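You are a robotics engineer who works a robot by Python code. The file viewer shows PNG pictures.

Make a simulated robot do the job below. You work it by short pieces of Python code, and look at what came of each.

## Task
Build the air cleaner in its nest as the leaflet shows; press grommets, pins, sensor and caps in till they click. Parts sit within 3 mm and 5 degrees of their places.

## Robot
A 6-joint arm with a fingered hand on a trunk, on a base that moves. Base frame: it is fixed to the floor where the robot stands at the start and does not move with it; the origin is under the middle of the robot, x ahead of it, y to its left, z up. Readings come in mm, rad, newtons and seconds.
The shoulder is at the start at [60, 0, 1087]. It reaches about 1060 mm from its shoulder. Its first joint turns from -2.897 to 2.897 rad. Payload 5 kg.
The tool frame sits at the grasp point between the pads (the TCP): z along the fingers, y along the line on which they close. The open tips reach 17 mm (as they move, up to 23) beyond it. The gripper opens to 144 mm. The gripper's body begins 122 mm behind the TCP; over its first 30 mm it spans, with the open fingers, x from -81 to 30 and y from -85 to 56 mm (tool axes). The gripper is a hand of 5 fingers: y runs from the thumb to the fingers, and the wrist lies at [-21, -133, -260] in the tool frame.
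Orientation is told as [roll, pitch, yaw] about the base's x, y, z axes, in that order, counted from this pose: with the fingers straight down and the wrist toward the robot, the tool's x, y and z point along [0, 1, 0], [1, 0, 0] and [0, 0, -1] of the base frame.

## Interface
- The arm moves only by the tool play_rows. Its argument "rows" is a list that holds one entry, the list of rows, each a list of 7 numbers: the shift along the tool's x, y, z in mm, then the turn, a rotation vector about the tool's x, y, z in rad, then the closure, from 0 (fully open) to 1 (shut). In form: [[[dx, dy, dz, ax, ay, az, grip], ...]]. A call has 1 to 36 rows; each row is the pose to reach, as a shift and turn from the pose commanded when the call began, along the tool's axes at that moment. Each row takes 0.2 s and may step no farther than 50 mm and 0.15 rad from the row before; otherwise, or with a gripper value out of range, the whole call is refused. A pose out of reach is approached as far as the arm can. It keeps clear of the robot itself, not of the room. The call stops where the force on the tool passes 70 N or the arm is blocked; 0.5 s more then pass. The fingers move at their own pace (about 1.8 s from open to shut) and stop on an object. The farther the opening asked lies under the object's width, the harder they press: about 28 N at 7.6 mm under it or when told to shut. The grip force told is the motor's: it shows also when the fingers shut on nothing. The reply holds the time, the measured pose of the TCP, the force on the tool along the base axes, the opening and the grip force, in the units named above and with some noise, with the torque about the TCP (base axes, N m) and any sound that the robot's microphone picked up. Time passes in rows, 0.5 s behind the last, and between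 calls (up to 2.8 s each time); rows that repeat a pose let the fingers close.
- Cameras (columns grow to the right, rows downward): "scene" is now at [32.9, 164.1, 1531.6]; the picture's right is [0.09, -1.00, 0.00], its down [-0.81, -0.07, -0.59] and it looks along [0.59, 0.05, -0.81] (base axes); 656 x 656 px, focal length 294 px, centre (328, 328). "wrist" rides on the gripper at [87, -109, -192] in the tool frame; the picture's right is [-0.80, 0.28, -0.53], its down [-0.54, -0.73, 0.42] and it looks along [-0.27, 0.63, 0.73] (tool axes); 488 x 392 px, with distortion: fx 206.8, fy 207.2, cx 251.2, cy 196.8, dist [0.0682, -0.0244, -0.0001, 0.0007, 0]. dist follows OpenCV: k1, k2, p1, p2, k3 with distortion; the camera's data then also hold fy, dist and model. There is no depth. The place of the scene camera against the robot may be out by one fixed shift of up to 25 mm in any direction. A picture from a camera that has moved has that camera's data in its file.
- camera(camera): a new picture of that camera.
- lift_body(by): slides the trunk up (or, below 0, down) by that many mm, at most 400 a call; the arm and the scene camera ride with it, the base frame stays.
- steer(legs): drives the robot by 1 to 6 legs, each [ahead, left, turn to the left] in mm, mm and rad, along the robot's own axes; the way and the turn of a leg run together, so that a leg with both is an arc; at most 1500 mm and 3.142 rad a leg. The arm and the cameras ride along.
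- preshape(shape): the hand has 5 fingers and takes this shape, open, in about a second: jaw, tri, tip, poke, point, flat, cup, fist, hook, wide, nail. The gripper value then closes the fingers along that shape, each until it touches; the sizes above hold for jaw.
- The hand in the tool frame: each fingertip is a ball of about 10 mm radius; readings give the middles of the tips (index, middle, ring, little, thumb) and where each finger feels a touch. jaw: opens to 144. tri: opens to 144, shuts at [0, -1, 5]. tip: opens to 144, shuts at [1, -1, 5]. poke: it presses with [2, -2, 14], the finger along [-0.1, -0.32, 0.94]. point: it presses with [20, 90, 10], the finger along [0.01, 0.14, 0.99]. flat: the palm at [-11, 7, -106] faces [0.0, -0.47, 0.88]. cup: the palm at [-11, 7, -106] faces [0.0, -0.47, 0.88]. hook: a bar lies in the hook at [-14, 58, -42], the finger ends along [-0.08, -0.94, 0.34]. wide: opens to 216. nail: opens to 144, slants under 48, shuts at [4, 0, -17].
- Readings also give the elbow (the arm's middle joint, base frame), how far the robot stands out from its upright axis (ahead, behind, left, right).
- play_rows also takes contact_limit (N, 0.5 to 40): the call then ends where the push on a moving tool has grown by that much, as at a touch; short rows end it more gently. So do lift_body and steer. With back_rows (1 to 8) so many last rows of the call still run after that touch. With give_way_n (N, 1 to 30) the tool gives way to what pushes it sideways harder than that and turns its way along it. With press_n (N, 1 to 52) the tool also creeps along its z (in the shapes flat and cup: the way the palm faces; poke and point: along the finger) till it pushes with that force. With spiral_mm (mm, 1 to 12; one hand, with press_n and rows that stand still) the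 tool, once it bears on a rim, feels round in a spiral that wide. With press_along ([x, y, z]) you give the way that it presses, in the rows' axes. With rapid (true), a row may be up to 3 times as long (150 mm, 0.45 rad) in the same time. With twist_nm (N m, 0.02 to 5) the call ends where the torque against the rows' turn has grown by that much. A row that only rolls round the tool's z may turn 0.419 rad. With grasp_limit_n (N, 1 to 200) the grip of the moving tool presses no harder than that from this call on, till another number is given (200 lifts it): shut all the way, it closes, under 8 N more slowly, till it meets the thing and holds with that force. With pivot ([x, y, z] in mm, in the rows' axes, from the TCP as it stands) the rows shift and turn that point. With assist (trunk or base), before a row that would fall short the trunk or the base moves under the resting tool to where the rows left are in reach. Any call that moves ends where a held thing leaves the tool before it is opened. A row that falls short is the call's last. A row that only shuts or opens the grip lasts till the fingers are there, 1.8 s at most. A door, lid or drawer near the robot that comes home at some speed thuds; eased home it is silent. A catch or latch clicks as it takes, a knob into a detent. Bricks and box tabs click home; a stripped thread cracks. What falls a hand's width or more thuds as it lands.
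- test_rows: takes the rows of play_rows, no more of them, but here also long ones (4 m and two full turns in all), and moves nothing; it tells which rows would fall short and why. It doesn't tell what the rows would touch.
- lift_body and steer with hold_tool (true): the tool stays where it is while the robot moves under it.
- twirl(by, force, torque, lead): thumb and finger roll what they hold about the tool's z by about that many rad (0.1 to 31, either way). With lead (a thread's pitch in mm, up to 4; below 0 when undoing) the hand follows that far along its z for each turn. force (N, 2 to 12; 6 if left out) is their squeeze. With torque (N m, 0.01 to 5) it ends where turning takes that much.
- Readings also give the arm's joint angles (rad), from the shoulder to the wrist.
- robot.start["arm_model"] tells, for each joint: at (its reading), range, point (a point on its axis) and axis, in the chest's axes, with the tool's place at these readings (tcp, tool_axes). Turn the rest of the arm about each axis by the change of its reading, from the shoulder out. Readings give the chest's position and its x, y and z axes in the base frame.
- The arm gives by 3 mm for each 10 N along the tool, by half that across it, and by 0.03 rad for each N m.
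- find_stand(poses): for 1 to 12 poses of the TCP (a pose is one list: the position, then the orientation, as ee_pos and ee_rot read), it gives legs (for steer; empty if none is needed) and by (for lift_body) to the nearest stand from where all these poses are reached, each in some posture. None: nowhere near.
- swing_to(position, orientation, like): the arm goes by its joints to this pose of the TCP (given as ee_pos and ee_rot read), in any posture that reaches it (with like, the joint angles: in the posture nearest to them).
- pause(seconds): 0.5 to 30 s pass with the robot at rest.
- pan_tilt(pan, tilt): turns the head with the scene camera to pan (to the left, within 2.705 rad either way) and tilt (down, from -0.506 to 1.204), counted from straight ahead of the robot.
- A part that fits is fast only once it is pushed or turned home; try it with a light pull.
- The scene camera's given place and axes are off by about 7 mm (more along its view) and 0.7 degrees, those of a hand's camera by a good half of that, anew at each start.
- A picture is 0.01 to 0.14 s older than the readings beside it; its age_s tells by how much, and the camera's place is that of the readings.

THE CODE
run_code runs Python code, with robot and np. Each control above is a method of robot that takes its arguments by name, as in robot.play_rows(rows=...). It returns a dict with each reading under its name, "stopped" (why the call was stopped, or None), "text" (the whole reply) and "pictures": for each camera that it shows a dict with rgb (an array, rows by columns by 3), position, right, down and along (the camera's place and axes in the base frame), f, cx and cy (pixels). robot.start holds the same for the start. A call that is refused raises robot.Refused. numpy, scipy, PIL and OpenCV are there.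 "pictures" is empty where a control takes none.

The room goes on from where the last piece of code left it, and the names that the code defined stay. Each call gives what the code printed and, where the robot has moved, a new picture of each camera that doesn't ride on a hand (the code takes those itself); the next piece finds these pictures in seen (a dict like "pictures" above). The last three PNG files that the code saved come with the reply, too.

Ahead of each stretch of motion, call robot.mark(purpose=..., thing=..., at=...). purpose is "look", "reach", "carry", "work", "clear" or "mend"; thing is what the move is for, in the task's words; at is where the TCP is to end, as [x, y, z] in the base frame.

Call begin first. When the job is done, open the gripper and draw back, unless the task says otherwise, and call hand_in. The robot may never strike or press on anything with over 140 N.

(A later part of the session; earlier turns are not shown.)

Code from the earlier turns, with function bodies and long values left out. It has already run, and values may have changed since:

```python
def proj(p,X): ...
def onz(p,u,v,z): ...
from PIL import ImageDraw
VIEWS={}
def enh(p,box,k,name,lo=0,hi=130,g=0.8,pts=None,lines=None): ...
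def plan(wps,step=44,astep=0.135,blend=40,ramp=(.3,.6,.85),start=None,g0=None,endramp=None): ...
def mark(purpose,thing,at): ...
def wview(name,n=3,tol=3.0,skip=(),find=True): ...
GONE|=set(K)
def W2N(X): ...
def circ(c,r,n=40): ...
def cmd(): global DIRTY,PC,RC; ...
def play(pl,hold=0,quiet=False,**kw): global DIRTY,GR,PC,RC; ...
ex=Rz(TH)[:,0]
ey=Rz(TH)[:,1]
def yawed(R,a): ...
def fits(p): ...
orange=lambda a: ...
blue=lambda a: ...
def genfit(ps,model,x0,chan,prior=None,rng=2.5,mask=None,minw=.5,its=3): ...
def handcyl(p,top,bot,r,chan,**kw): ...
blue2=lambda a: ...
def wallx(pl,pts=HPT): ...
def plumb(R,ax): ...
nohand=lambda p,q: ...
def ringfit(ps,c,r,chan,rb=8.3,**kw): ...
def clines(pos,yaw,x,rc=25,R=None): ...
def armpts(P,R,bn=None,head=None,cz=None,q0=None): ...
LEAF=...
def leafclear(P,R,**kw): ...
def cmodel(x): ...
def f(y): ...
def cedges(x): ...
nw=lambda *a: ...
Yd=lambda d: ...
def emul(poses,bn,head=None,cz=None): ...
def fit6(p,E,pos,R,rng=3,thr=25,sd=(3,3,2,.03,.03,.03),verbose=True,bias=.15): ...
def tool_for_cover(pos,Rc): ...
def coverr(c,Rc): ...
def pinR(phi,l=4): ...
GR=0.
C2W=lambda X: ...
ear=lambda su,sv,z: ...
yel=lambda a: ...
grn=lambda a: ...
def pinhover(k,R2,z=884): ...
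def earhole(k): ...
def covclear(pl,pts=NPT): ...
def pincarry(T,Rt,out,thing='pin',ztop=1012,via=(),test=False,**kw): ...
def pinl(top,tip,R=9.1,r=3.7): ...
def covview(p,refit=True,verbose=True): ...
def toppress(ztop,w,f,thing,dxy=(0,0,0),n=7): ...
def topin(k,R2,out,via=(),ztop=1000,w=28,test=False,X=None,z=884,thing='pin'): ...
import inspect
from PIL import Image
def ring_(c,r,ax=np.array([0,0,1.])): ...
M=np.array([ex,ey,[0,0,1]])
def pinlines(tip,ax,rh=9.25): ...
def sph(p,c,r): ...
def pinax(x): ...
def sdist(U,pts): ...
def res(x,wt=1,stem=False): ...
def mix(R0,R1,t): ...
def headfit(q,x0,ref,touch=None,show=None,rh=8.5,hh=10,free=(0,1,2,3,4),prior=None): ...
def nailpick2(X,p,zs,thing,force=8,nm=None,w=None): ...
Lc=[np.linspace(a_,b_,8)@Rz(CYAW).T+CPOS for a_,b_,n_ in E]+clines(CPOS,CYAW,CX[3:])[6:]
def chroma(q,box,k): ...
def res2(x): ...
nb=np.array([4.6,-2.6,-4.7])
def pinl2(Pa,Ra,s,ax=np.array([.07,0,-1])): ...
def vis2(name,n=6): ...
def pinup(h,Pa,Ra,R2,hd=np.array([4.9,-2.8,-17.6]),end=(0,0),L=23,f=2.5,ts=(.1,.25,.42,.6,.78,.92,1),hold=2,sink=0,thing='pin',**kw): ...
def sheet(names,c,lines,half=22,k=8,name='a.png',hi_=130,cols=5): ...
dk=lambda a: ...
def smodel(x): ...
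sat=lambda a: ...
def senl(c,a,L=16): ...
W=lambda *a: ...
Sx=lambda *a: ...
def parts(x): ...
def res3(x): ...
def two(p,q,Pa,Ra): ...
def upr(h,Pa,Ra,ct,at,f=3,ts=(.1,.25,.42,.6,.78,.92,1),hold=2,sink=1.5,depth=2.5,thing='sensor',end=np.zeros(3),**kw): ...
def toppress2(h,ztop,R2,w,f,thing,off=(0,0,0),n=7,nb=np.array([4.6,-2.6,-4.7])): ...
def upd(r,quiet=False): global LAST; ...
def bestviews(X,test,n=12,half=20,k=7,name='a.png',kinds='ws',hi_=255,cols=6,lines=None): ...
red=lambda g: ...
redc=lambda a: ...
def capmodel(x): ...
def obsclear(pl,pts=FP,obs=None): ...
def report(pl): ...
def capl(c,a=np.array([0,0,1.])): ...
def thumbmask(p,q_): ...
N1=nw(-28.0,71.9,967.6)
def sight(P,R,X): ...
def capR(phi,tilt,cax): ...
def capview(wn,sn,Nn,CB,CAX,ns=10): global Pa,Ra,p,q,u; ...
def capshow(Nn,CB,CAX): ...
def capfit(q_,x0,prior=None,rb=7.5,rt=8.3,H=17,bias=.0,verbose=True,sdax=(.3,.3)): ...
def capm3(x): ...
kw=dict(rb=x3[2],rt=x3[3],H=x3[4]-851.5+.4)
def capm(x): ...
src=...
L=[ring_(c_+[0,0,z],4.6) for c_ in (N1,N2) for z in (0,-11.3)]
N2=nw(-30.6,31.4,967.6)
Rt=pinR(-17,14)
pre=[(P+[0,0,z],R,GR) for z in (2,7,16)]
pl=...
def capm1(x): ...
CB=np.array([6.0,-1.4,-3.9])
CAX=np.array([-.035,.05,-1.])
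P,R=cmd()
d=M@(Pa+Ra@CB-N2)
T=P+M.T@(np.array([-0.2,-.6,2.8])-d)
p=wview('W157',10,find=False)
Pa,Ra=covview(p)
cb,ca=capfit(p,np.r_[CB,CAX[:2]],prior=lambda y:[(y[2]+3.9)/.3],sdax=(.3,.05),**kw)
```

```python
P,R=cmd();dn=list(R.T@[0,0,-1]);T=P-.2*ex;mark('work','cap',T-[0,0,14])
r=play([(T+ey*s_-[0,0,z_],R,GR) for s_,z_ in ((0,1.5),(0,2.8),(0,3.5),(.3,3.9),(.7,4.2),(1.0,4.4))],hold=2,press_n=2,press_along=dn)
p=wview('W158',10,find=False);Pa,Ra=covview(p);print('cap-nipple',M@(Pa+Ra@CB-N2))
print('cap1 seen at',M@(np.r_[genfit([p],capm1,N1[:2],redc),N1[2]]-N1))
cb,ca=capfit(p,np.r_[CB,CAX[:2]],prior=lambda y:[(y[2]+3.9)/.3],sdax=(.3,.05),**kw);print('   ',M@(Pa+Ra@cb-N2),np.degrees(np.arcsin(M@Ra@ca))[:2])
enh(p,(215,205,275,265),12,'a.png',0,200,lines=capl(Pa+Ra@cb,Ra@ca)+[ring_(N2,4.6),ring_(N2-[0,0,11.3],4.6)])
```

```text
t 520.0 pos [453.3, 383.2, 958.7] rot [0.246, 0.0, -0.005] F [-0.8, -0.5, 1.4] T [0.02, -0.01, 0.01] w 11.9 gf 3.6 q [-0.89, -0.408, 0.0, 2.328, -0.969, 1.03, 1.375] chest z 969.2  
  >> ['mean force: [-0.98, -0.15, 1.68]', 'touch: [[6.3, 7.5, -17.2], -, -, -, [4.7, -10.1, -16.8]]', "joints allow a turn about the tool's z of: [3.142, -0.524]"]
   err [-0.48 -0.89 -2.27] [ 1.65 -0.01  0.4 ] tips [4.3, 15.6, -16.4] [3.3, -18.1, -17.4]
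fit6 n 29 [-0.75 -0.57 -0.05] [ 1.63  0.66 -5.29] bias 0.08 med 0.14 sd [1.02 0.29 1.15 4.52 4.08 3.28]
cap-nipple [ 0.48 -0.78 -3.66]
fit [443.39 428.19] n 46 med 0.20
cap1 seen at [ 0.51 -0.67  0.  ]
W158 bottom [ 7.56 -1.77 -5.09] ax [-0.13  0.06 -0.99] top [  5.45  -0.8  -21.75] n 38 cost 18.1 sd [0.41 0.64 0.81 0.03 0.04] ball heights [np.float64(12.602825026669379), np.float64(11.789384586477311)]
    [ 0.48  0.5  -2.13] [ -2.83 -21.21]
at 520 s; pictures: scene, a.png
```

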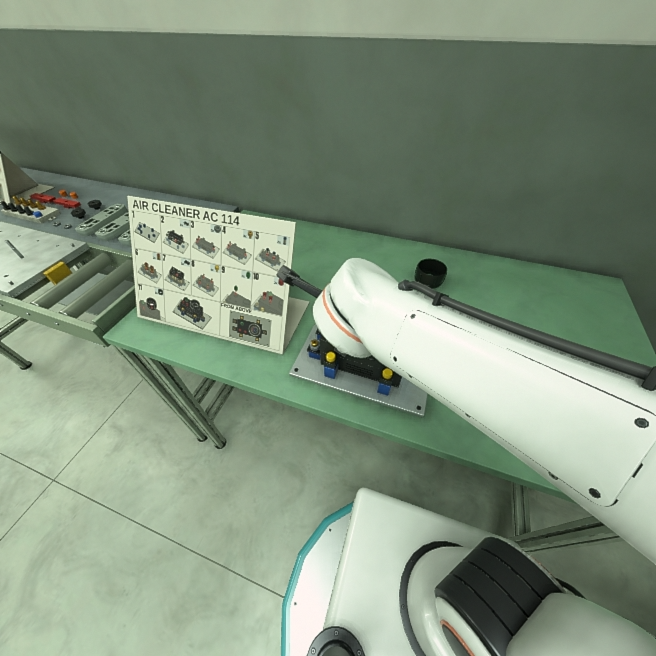

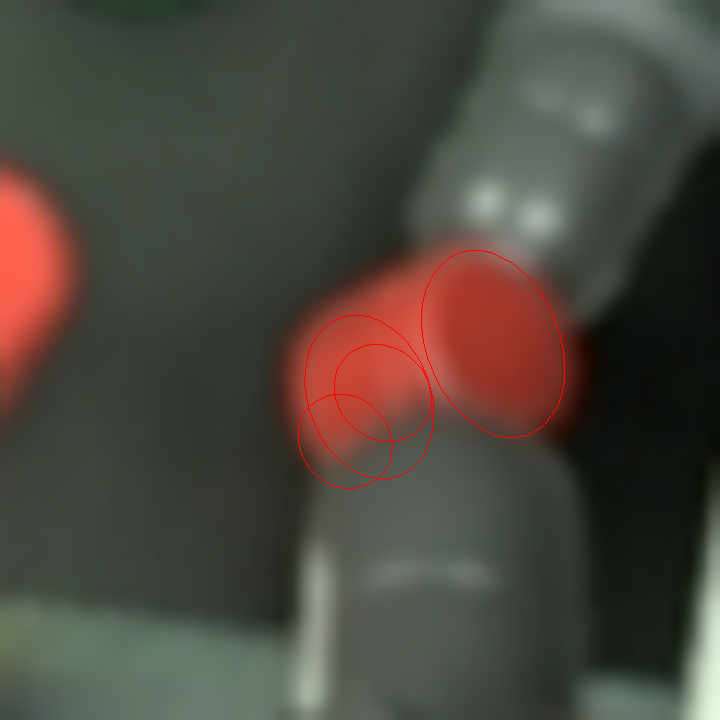

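```python
CB=np.array([7.2,-1.6,-4.5]);CAX=np.array([-.10,.04,-1.])
r=upr(N2+.5*ex-.6*ey,Pa,Ra,CB,CAX,f=2.5,depth=1.0,sink=1.0,thing='cap',grasp_limit_n=11,hold=3)
p=wview('W159',10,find=False);Pa,Ra=covview(p);print('cap-nipple',M@(Pa+Ra@CB-N2))
print('cap1 seen at',M@(np.r_[genfit([p],capm1,N1[:2],redc),N1[2]]-N1))
cb,ca=capfit(p,np.r_[CB,CAX[:2]],prior=lambda y:[(y[2]+4.5)/1],sdax=(.3,.05),**kw);print('   ',M@(Pa+Ra@cb-N2),np.degrees(np.arcsin(M@Ra@ca))[:2])
enh(p,(215,205,275,265),12,'a.png',0,200,lines=capl(Pa+Ra@cb,Ra@ca)+[ring_(N2,4.6),ring_(N2-[0,0,11.3],4.6)])
```

```text
pivot [-0.03  0.22 -1.  ]
[4.5, 7.0, 9.8, 10.4, 10.4, 10.4, 10.4]
t 522.5 pos [452.9, 379.5, 954.6] rot [-0.099, -0.039, 0.0] F [-0.6, -0.5, 1.9] T [0.02, 0.0, 0.02] w 11.6 gf 8.9 q [-0.998, -0.18, 0.0, 2.129, -1.152, 1.415, 1.161] chest z 969.3  
  >> ['mean force: [-0.5, 0.71, 1.27]', 'touch: [[5.3, 7.7, -16.5], -, -, -, [5.0, -10.3, -17.6]]', "joints allow a turn about the tool's z of: [2.967, -2.967]"]
   err [-1.02 -1.6  -5.4 ] [-0.26  1.94 -1.88] tips [4.3, 15.6, -16.4] [4.0, -18.6, -18.5]
fit6 n 32 [-1.13 -1.61  0.18] [ 1.27  1.08 -7.32] bias 0.08 med 0.11 sd [1.25 0.7  1.17 4.62 4.45 6.41]
cap-nipple [ 0.05 -0.69 -9.54]
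fit [443.64 428.31] n 50 med 0.37
cap1 seen at [ 0.79 -0.63  0.  ]
W159 bottom [ 8.94 -2.17 -7.09] ax [-0.12  0.02 -0.99] top [  6.99  -1.87 -23.79] n 39 cost 14.0 sd [0.4  0.64 0.97 0.03 0.04] ball heights [np.float64(10.098658509816413), np.float64(11.608887046833074)]
    [-0.03  1.41 -7.16] [-1.53 -0.49]
at 523 s; pictures: scene, a.png
```

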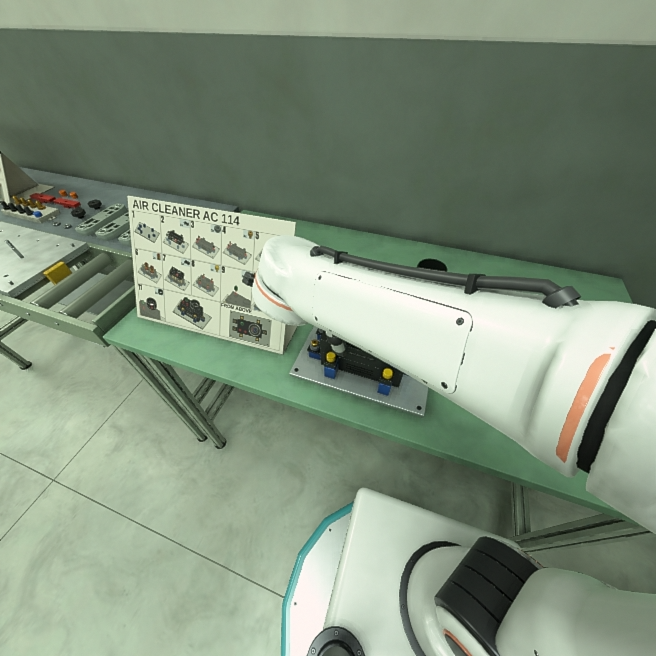

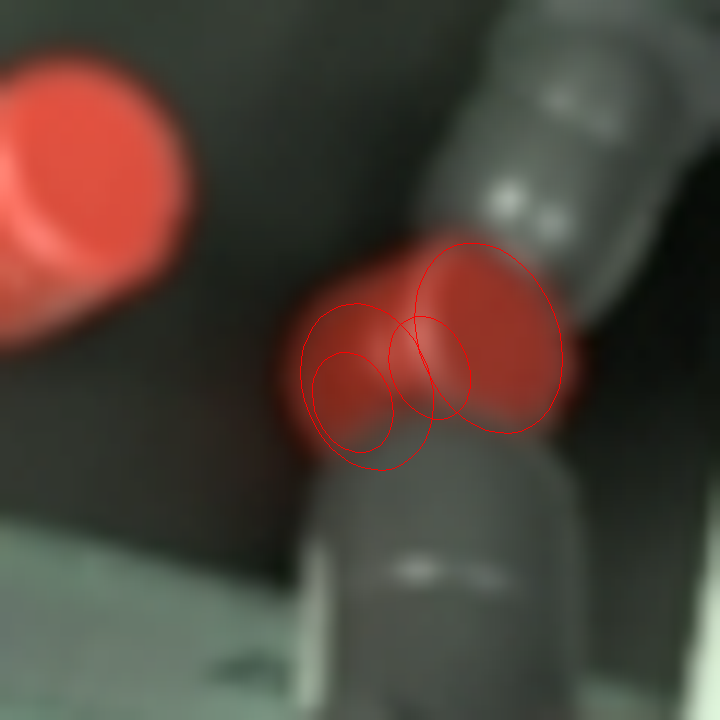

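```python
r=toppress2(N2,977.5,pinR(-17,2),23,20,'cap',off=0.3*ex+0.3*ey,n=7)
p=wview('W160',6,find=False);Pa,Ra=covview(p);print('nails',M@(Pa+Ra@nb-N2))
enh(p,(182,182,282,282),7,'a.png',0,200,lines=capl(np.r_[N2[:2],956.3])+capl(np.r_[N1[:2],956.3]))
```

```text
>> (quiet) None ['heard: snap']
t 528.4 pos [454.4, 386.6, 968.2] rot [0.044, -0.002, -0.002] F [-0.4, -0.8, 20.1] T [0.1, 0.05, -0.01] w 0.3 gf 13.9 q [-0.942, -0.265, 0.0, 2.164, -1.044, 1.279, 1.196] chest z 969.3  
  >> ['mean force: [-0.02, -1.56, 19.44]', "joints allow a turn about the tool's z of: [2.967, -0.698]"]
   err [-0.23  1.53 -3.44] [ 9.09 -2.03  3.41] tips [5.4, 5.8, -18.5] [3.1, -9.6, -19.3]
fit6 n 41 [ 0.46 -1.35 -0.05] [ 22.69 -66.68   1.18] bias 0.08 med 0.13 sd [1.04 0.41 1.14 8.69 4.91 4.11]
nails [4.68 3.39 7.42]
at 528 s; pictures: scene, a.png
```

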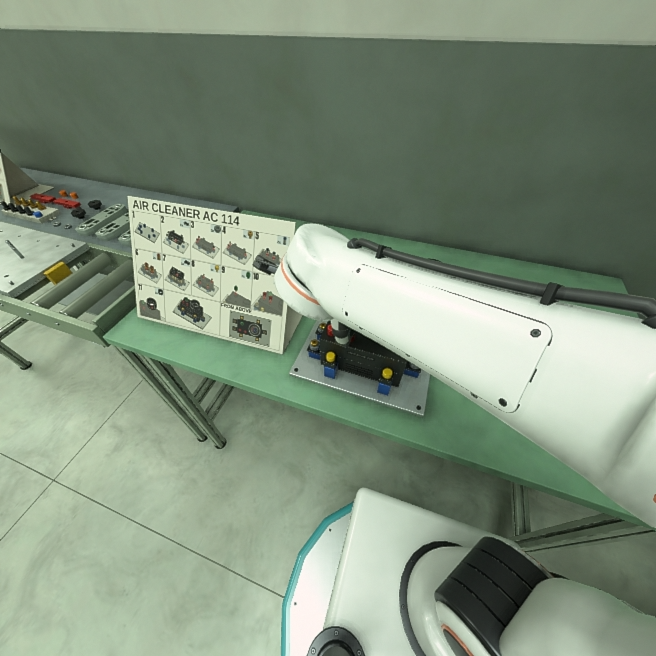

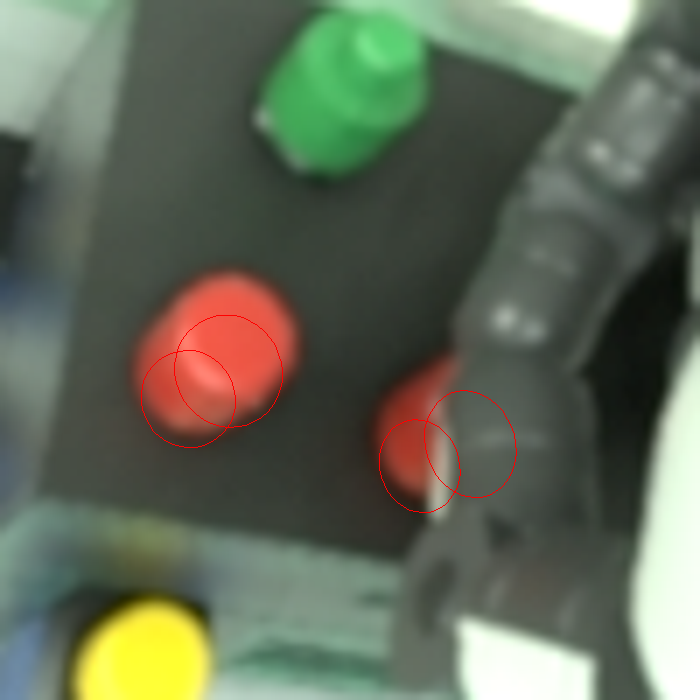

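```python
RG=nw(354,-104,870)
dark=lambda g:(g.max(-1)<75)
vr=bestviews(RG,dark)
def sheet2(names,c,R_=55,lines=None,name='a.png',hi_=120,cols=4,px=440,g=.8):
    ims=[]
    for n in names:
        q_=VIEWS[n];U=proj(q_,np.r_[ring_(c-[0,0,22],R_*.8),ring_(c+[0,0,25],R_*.8)]);lo_,hi2=U.min(0),U.max(0);m_=(lo_+hi2)/2;h_=int((hi2-lo_).max()/2)+2;m_=m_.astype(int)
        im=enh(q_,(m_[0]-h_,m_[1]-h_,m_[0]+h_,m_[1]+h_),px/(2*h_),None,0,hi_,g,lines=lines);ImageDraw.Draw(im).text((4,4),n,fill='red');ims.append(im)
    im=Image.new('RGB',(px*cols,px*((len(ims)-1)//cols+1)));[im.paste(x_,(px*(i%cols),px*(i//cols))) for i,x_ in enumerate(ims)];im.save(name)
sheet2(vr[:8],RG,name='a.png');sheet2(vr[8:16],RG,name='b.png')
```

```text
[(np.float64(1.08), 'W66'), (np.float64(1.02), 'W65'), (np.float64(0.92), 'W70'), (np.float64(0.91), 'W36'), (np.float64(0.88), 'W35'), (np.float64(0.85), 'W50'), (np.float64(0.8), 'W49'), (np.float64(0.79), 'W112'), (np.float64(0.78), 'W118'), (np.float64(0.78), 'W111'), (np.float64(0.77), 'W117'), (np.float64(0.77), 'W101'), (np.float64(0.77), 'W116'), (np.float64(0.76), 'W110'), (np.float64(0.74), 'W14'), (np.float64(0.74), 'W13'), (np.float64(0.74), 'W15'), (np.float64(0.74), 'W18'), (np.float64(0.74), 'W22'), (np.float64(0.73), 'W16'), (np.float64(0.73), 'W132'), (np.float64(0.73), 'W12'), (np.float64(0.72), 'W19'), (np.float64(0.7), 'W11'), (np.float64(0.7), 'W17'), (np.float64(0.69), 'W131'), (np.float64(0.66), 'W84'), (np.float64(0.64), 'W138'), (np.float64(0.61), 'W155'), (np.float64(0.59), 'W2'), (np.float64(0.59), 'W154'), (np.float64(0.56), 'W143'), (np.float64(0.56), 'W144'), (np.float64(0.56), 'W0'), (np.float64(0.56), 'W82'), (np.float64(0.55), 'W142'), (np.float64(0.54), 'W141'), (np.float64(0.54), 'W81'), (np.float64(0.52), 'W97'), (np.float64(0.52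), 'W72')]
at 528 s; pictures: a.png, b.png
```

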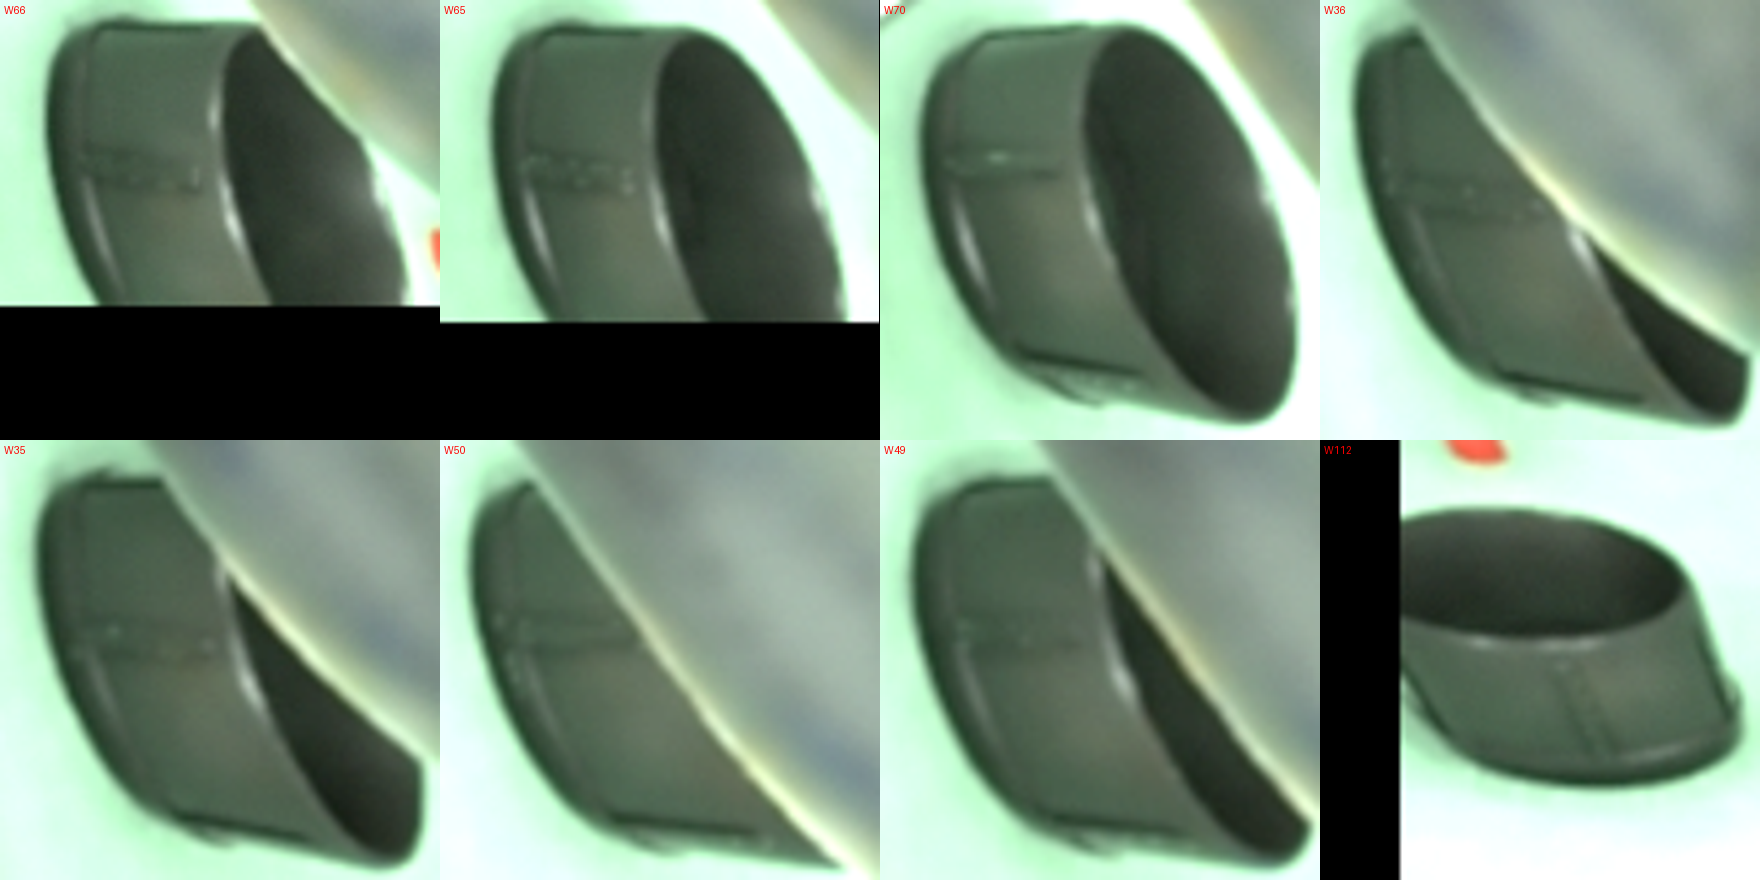

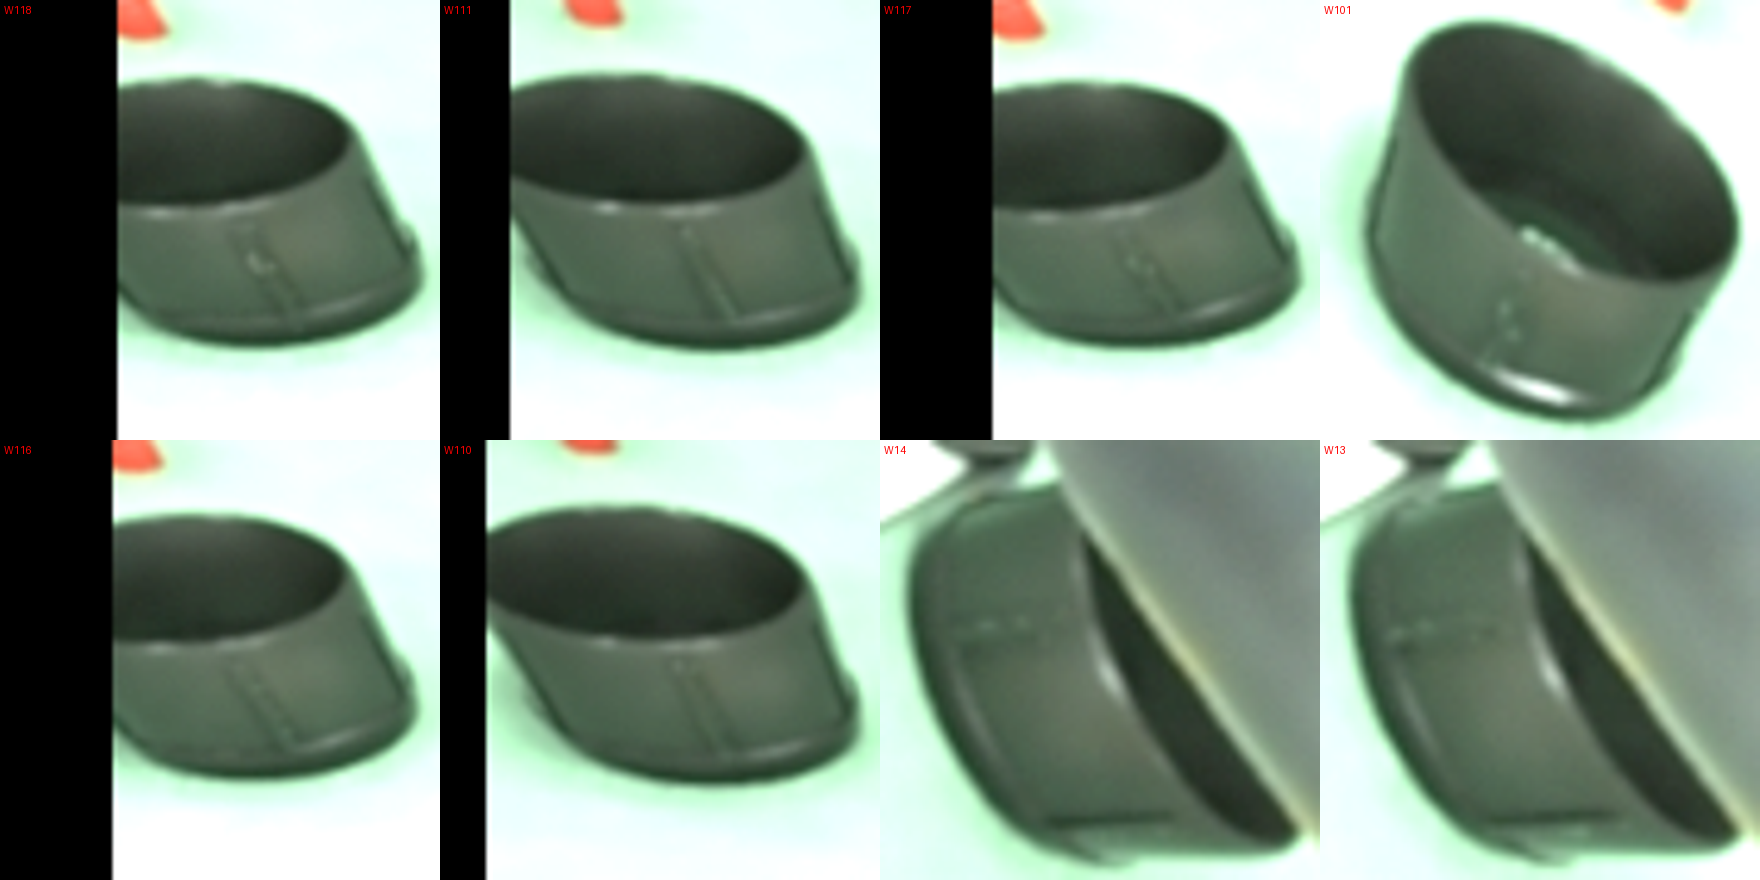

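```python
print(LEAF.shape,LEAF.min(0),LEAF.max(0));print(LEAF[:3],LEAF[-3:])
q=VIEWS['S24']
# corners in S24 crop (125,190) x7
Uc=np.array([(15,42),(1190,228),(1103,1152),(84,888)])/7+[125,190]-.5
for u_ in Uc: print(W2N(onz(q,*u_,851.5)) if u_[1]>300 else W2N(onz(q,*u_,1118)))
```

```text
(2000, 3) [-48. 192. 855.] [ 139.  605. 1118.]
[[-48.   192.   855.  ]
 [-48.   202.59 855.  ]
 [-48.   213.18 855.  ]] [[  99.    583.82 1118.  ]
 [  99.    594.41 1118.  ]
 [  99.    605.   1118.  ]]
[  77.47  608.8  1118.  ]
[  95.59  192.69 1118.  ]
[-46.97 189.16 851.5 ]
[-65.22 615.27 851.5 ]
at 528 s; pictures: none, as the robot has not moved
```

```python
import cv2
LC=np.array([nw(95,614,1118),nw(95.6,192,1118),nw(-47,190,855),nw(-47,612,855)])
def rect(q_,a0,a1,b0,b1,k):
    A,Bq=np.meshgrid(np.arange(a0,a1,1/k)/422,np.arange(b0,b1,1/k)/299)
    X=(LC[0]*((1-A)*(1-Bq))[...,None]+LC[1]*(A*(1-Bq))[...,None]+LC[2]*(A*Bq)[...,None]+LC[3]*((1-A)*Bq)[...,None])
    U=proj(q_,X.reshape(-1,3)).reshape(*A.shape,2).astype(np.float32);return cv2.remap(q_['rgb'],U[...,0],U[...,1],cv2.INTER_CUBIC)
def lpt(a,b): a/=422;b/=299;return LC[0]*(1-a)*(1-b)+LC[1]*a*(1-b)+LC[2]*a*b+LC[3]*(1-a)*b
nrm=np.cross(LC[1]-LC[0],LC[3]-LC[0]);nrm/=np.linalg.norm(nrm);nrm*=np.sign(nrm@-ex)
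def lviews(a,b):
    X=lpt(a,b);o=[]
    for n,q_ in VIEWS.items():
        v=X-q_['position']
        if v@q_['along']<.3*np.linalg.norm(v) or v@nrm>0: continue
        U=proj(q_,np.array([X,lpt(a+1,b),lpt(a,b+1)]));H_,W_=q_['rgb'].shape[:2]
        if 15<U[0,0]<W_-15 and 15<U[0,1]<H_-15: o.append((round(float(np.linalg.svd(U[1:]-U[0])[1].min()),2),n))
    o.sort(reverse=True);return o
print(lviews(50,255)[:40]);print(lviews(170,255)[:40]);print(lviews(340,260)[:20])
```

```text
[(0.34, 'W152'), (0.33, 'S0'), (0.32, 'W151'), (0.29, 'S15'), (0.28, 'S9'), (0.28, 'S8'), (0.28, 'S7'), (0.28, 'S6'), (0.28, 'S4'), (0.28, 'S3'), (0.28, 'S2'), (0.28, 'S10'), (0.27, 'S38'), (0.27, 'S37'), (0.27, 'S36'), (0.27, 'S35'), (0.27, 'S34'), (0.27, 'S33'), (0.27, 'S32'), (0.27, 'S31'), (0.27, 'S30'), (0.27, 'S29'), (0.27, 'S28'), (0.27, 'S27'), (0.27, 'S26'), (0.27, 'S25'), (0.27, 'S24'), (0.27, 'S23'), (0.27, 'S22'), (0.27, 'S21'), (0.27, 'S20'), (0.27, 'S19'), (0.27, 'S14'), (0.27, 'S13'), (0.27, 'S12'), (0.27, 'S11'), (0.25, 'S1'), (0.24, 'W142'), (0.23, 'W143'), (0.23, 'S18')]
[(0.5, 'W150'), (0.5, 'W149'), (0.44, 'W153'), (0.44, 'W148'), (0.41, 'W152'), (0.39, 'W151'), (0.35, 'W141'), (0.34, 'W10'), (0.33, 'S0'), (0.32, 'W144'), (0.31, 'S9'), (0.31, 'S8'), (0.31, 'S7'), (0.31, 'S6'), (0.31, 'S4'), (0.31, 'S3'), (0.31, 'S2'), (0.31, 'S15'), (0.31, 'S10'), (0.3, 'S38'), (0.3, 'S37'), (0.3, 'S36'), (0.3, 'S35'), (0.3, 'S34'), (0.3, 'S33'), (0.3, 'S32'), (0.3, 'S31'), (0.3, 'S30'), (0.3, 'S29'), (0.3, 'S28'), (0.3, 'S27'), (0.3, 'S26'), (0.3, 'S25'), (0.3, 'S24'), (0.3, 'S23'), (0.3, 'S22'), (0.3, 'S21'), (0.3, 'S20'), (0.3, 'S19'), (0.3, 'S14')]
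[(1.12, 'W53'), (1.11, 'W54'), (1.09, 'W52'), (1.09, 'W46'), (1.09, 'W45'), (1.09, 'W44'), (1.09, 'W43'), (1.09, 'W42'), (1.09, 'W41'), (1.08, 'W40'), (1.08, 'W39'), (1.08, 'W38'), (1.06, 'W48'), (1.05, 'W37'), (1.04, 'W69'), (1.04, 'W60'), (1.04, 'W59'), (1.04, 'W47'), (1.03, 'W62'), (1.03, 'W61')]
at 528 s; pictures: none, as the robot has not moved
```

```python
def tile(L,name,cols):
    h,w=L[0][1].shape[:2];im=Image.new('RGB',(w*cols,h*((len(L)-1)//cols+1)))
    for i,(n,a) in enumerate(L):
        t=Image.fromarray(a);ImageDraw.Draw(t).text((3,3),n,fill='red');im.paste(t,(w*(i%cols),h*(i//cols)))
    im.save(name)
tile([(n,rect(VIEWS[n],0,100,195,300,4.2)) for n in ('W152','S0','W151','S15','S9','S4','S37','S1')],'a.png',4)
tile([(n,rect(VIEWS[n],115,245,200,300,4.4)) for n in ('W150','W149','W153','W148','S0','S9')],'b.png',3)
tile([(n,rect(VIEWS[n],280,410,210,300,6)) for n in ('W53','W46','W149','W156')],'c.png',2)
```

```text
at 528 s; pictures: a.png, b.png, c.png
```

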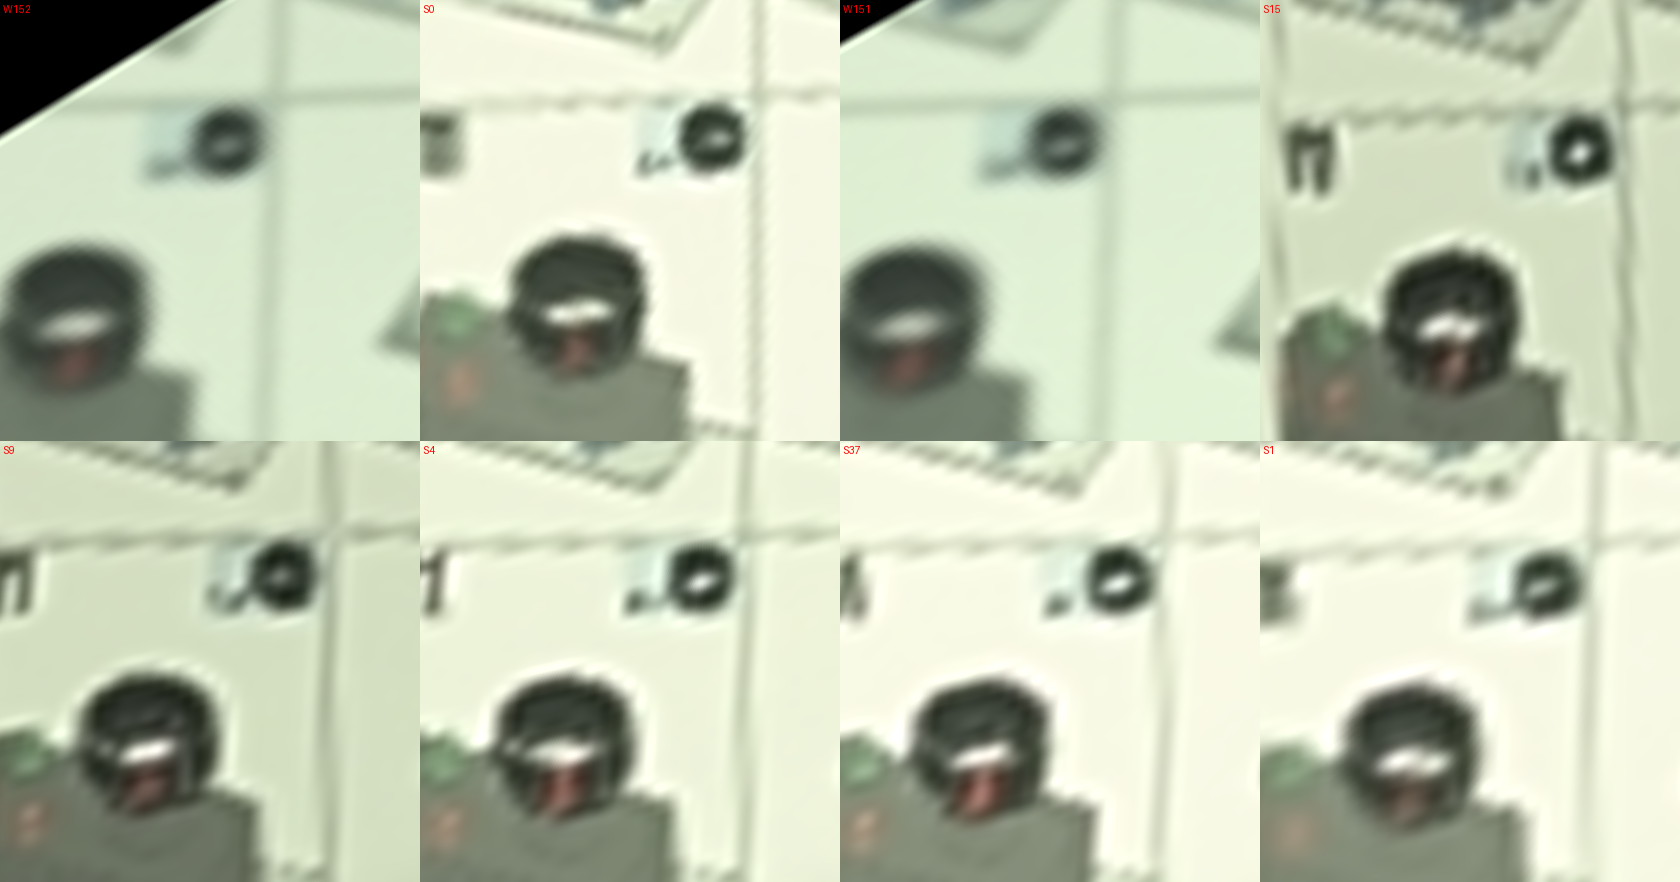

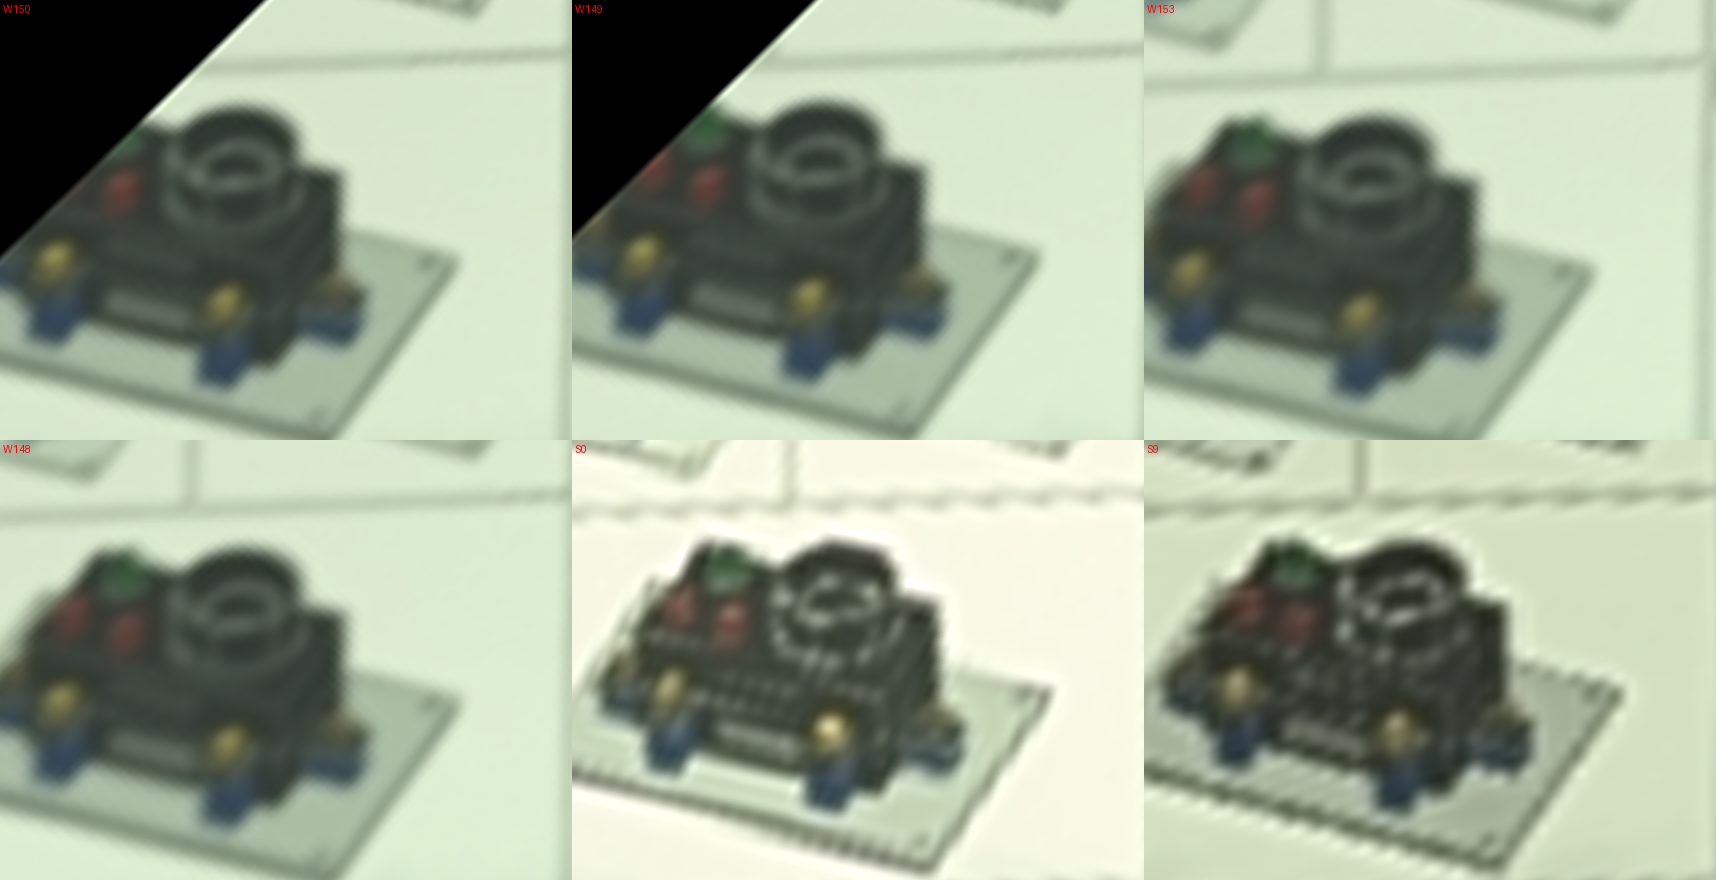

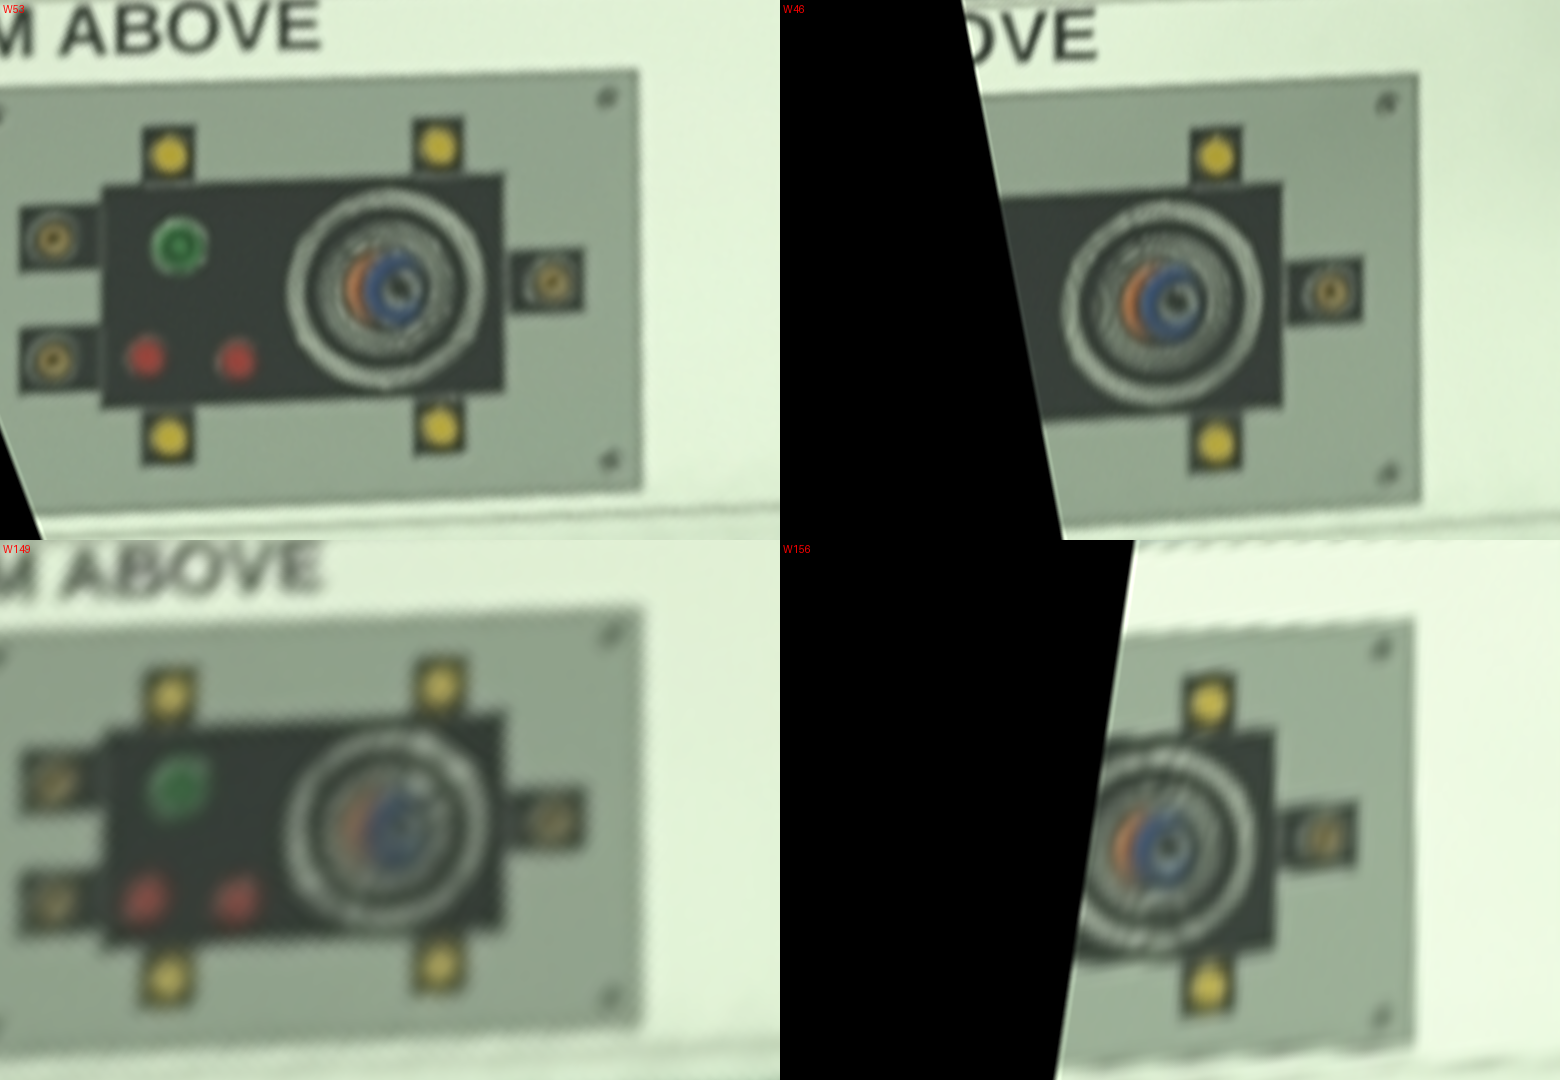

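```python
lum=lambda a:-a[...,1]
def rmodel(x): return np.r_[circ([x[0],x[1],x[5]],x[2],60)[:-1],circ([x[0],x[1],851.5+x[6]],x[2],60)[:-1],circ([x[0],x[1],x[4]],x[3],60)[:-1]]
vs=[VIEWS[n] for n in ('W101','W100','W109','W99','W70','W84','W74','W83','W156','W157','S37','S21','S25')]
xr=genfit(vs,rmodel,[*RG[:2],43,40,895,852.5,6],lum,prior=dict(sd=[5,5,5,5,8,1,2]),rng=5,its=5,minw=1.5)
xr=genfit(vs,rmodel,xr,lum,prior=dict(sd=[5,5,5,5,8,1,2]),rng=2.5,its=3,minw=1.5);print(W2N([*xr[:2],0]))
RG=np.r_[xr[:2],872]
Lr=[ring_(np.r_[xr[:2],z],r_) for z,r_ in ((xr[5],xr[2]),(xr[4],xr[3]))]
sheet2(['W101','W100','W109','W99','W70','W84','W156','S37'],RG,R_=60,lines=Lr,name='a.png')
vr2=[n for n in vr if n in VIEWS];el=[(round(np.degrees(np.arcsin((VIEWS[n]['position']-RG)[2]/np.linalg.norm(VIEWS[n]['position']-RG)))),n) for n in bestviews(RG+[0,0,18]-ex*38,dark)];el.sort(reverse=True);print(el[:16])
sheet2([n for e_,n in el[:8]],RG,R_=60,name='b.png',hi_=90)
```

```text
fit [856.72 369.9   41.21  41.45 897.   852.17   6.  ] n 1039 med 0.20
fit [856.67 369.9   41.22  41.45 897.03 852.15   6.  ] n 1035 med 0.20
[ 351.63 -103.3     0.  ]
[(np.float64(1.36), 'W134'), (np.float64(1.32), 'W133'), (np.float64(1.12), 'W135'), (np.float64(1.11), 'W70'), (np.float64(1.08), 'W36'), (np.float64(1.04), 'W35'), (np.float64(1.01), 'W50'), (np.float64(1.01), 'W115'), (np.float64(0.94), 'W49'), (np.float64(0.92), 'W20'), (np.float64(0.89), 'W109'), (np.float64(0.87), 'W14'), (np.float64(0.87), 'W13'), (np.float64(0.87), 'W15'), (np.float64(0.86), 'W18'), (np.float64(0.86), 'W22'), (np.float64(0.86), 'W16'), (np.float64(0.85), 'W12'), (np.float64(0.84), 'W132'), (np.float64(0.84), 'W19'), (np.float64(0.82), 'W101'), (np.float64(0.81), 'W11'), (np.float64(0.81), 'W112'), (np.float64(0.81), 'W17'),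 (np.float64(0.8), 'W118'), (np.float64(0.8), 'W111'), (np.float64(0.79), 'W117'), (np.float64(0.79), 'W116'), (np.float64(0.78), 'W110'), (np.float64(0.77), 'W100'), (np.float64(0.75), 'W74'), (np.float64(0.73), 'W140'), (np.float64(0.73), 'W84'), (np.float64(0.71), 'W139'), (np.float64(0.71), 'W155'), (np.float64(0.7), 'W138'), (np.float64(0.69), 'W99'), (np.float64(0.68), 'W83'), (np.float64(0.67), 'W154'), (np.float64(0.67), 'W2')]
[(50, 'W74'), (47, 'W1'), (44, 'W99'), (44, 'S16'), (42, 'W133'), (42, 'S1'), (41, 'W134'), (41, 'W109'), (40, 'S15'), (39, 'W100'), (38, 'S0'), (37, 'W83'), (37, 'W2'), (36, 'W96'), (36, 'W138'), (36, 'W135')]
at 528 s; pictures: a.png, b.png
```

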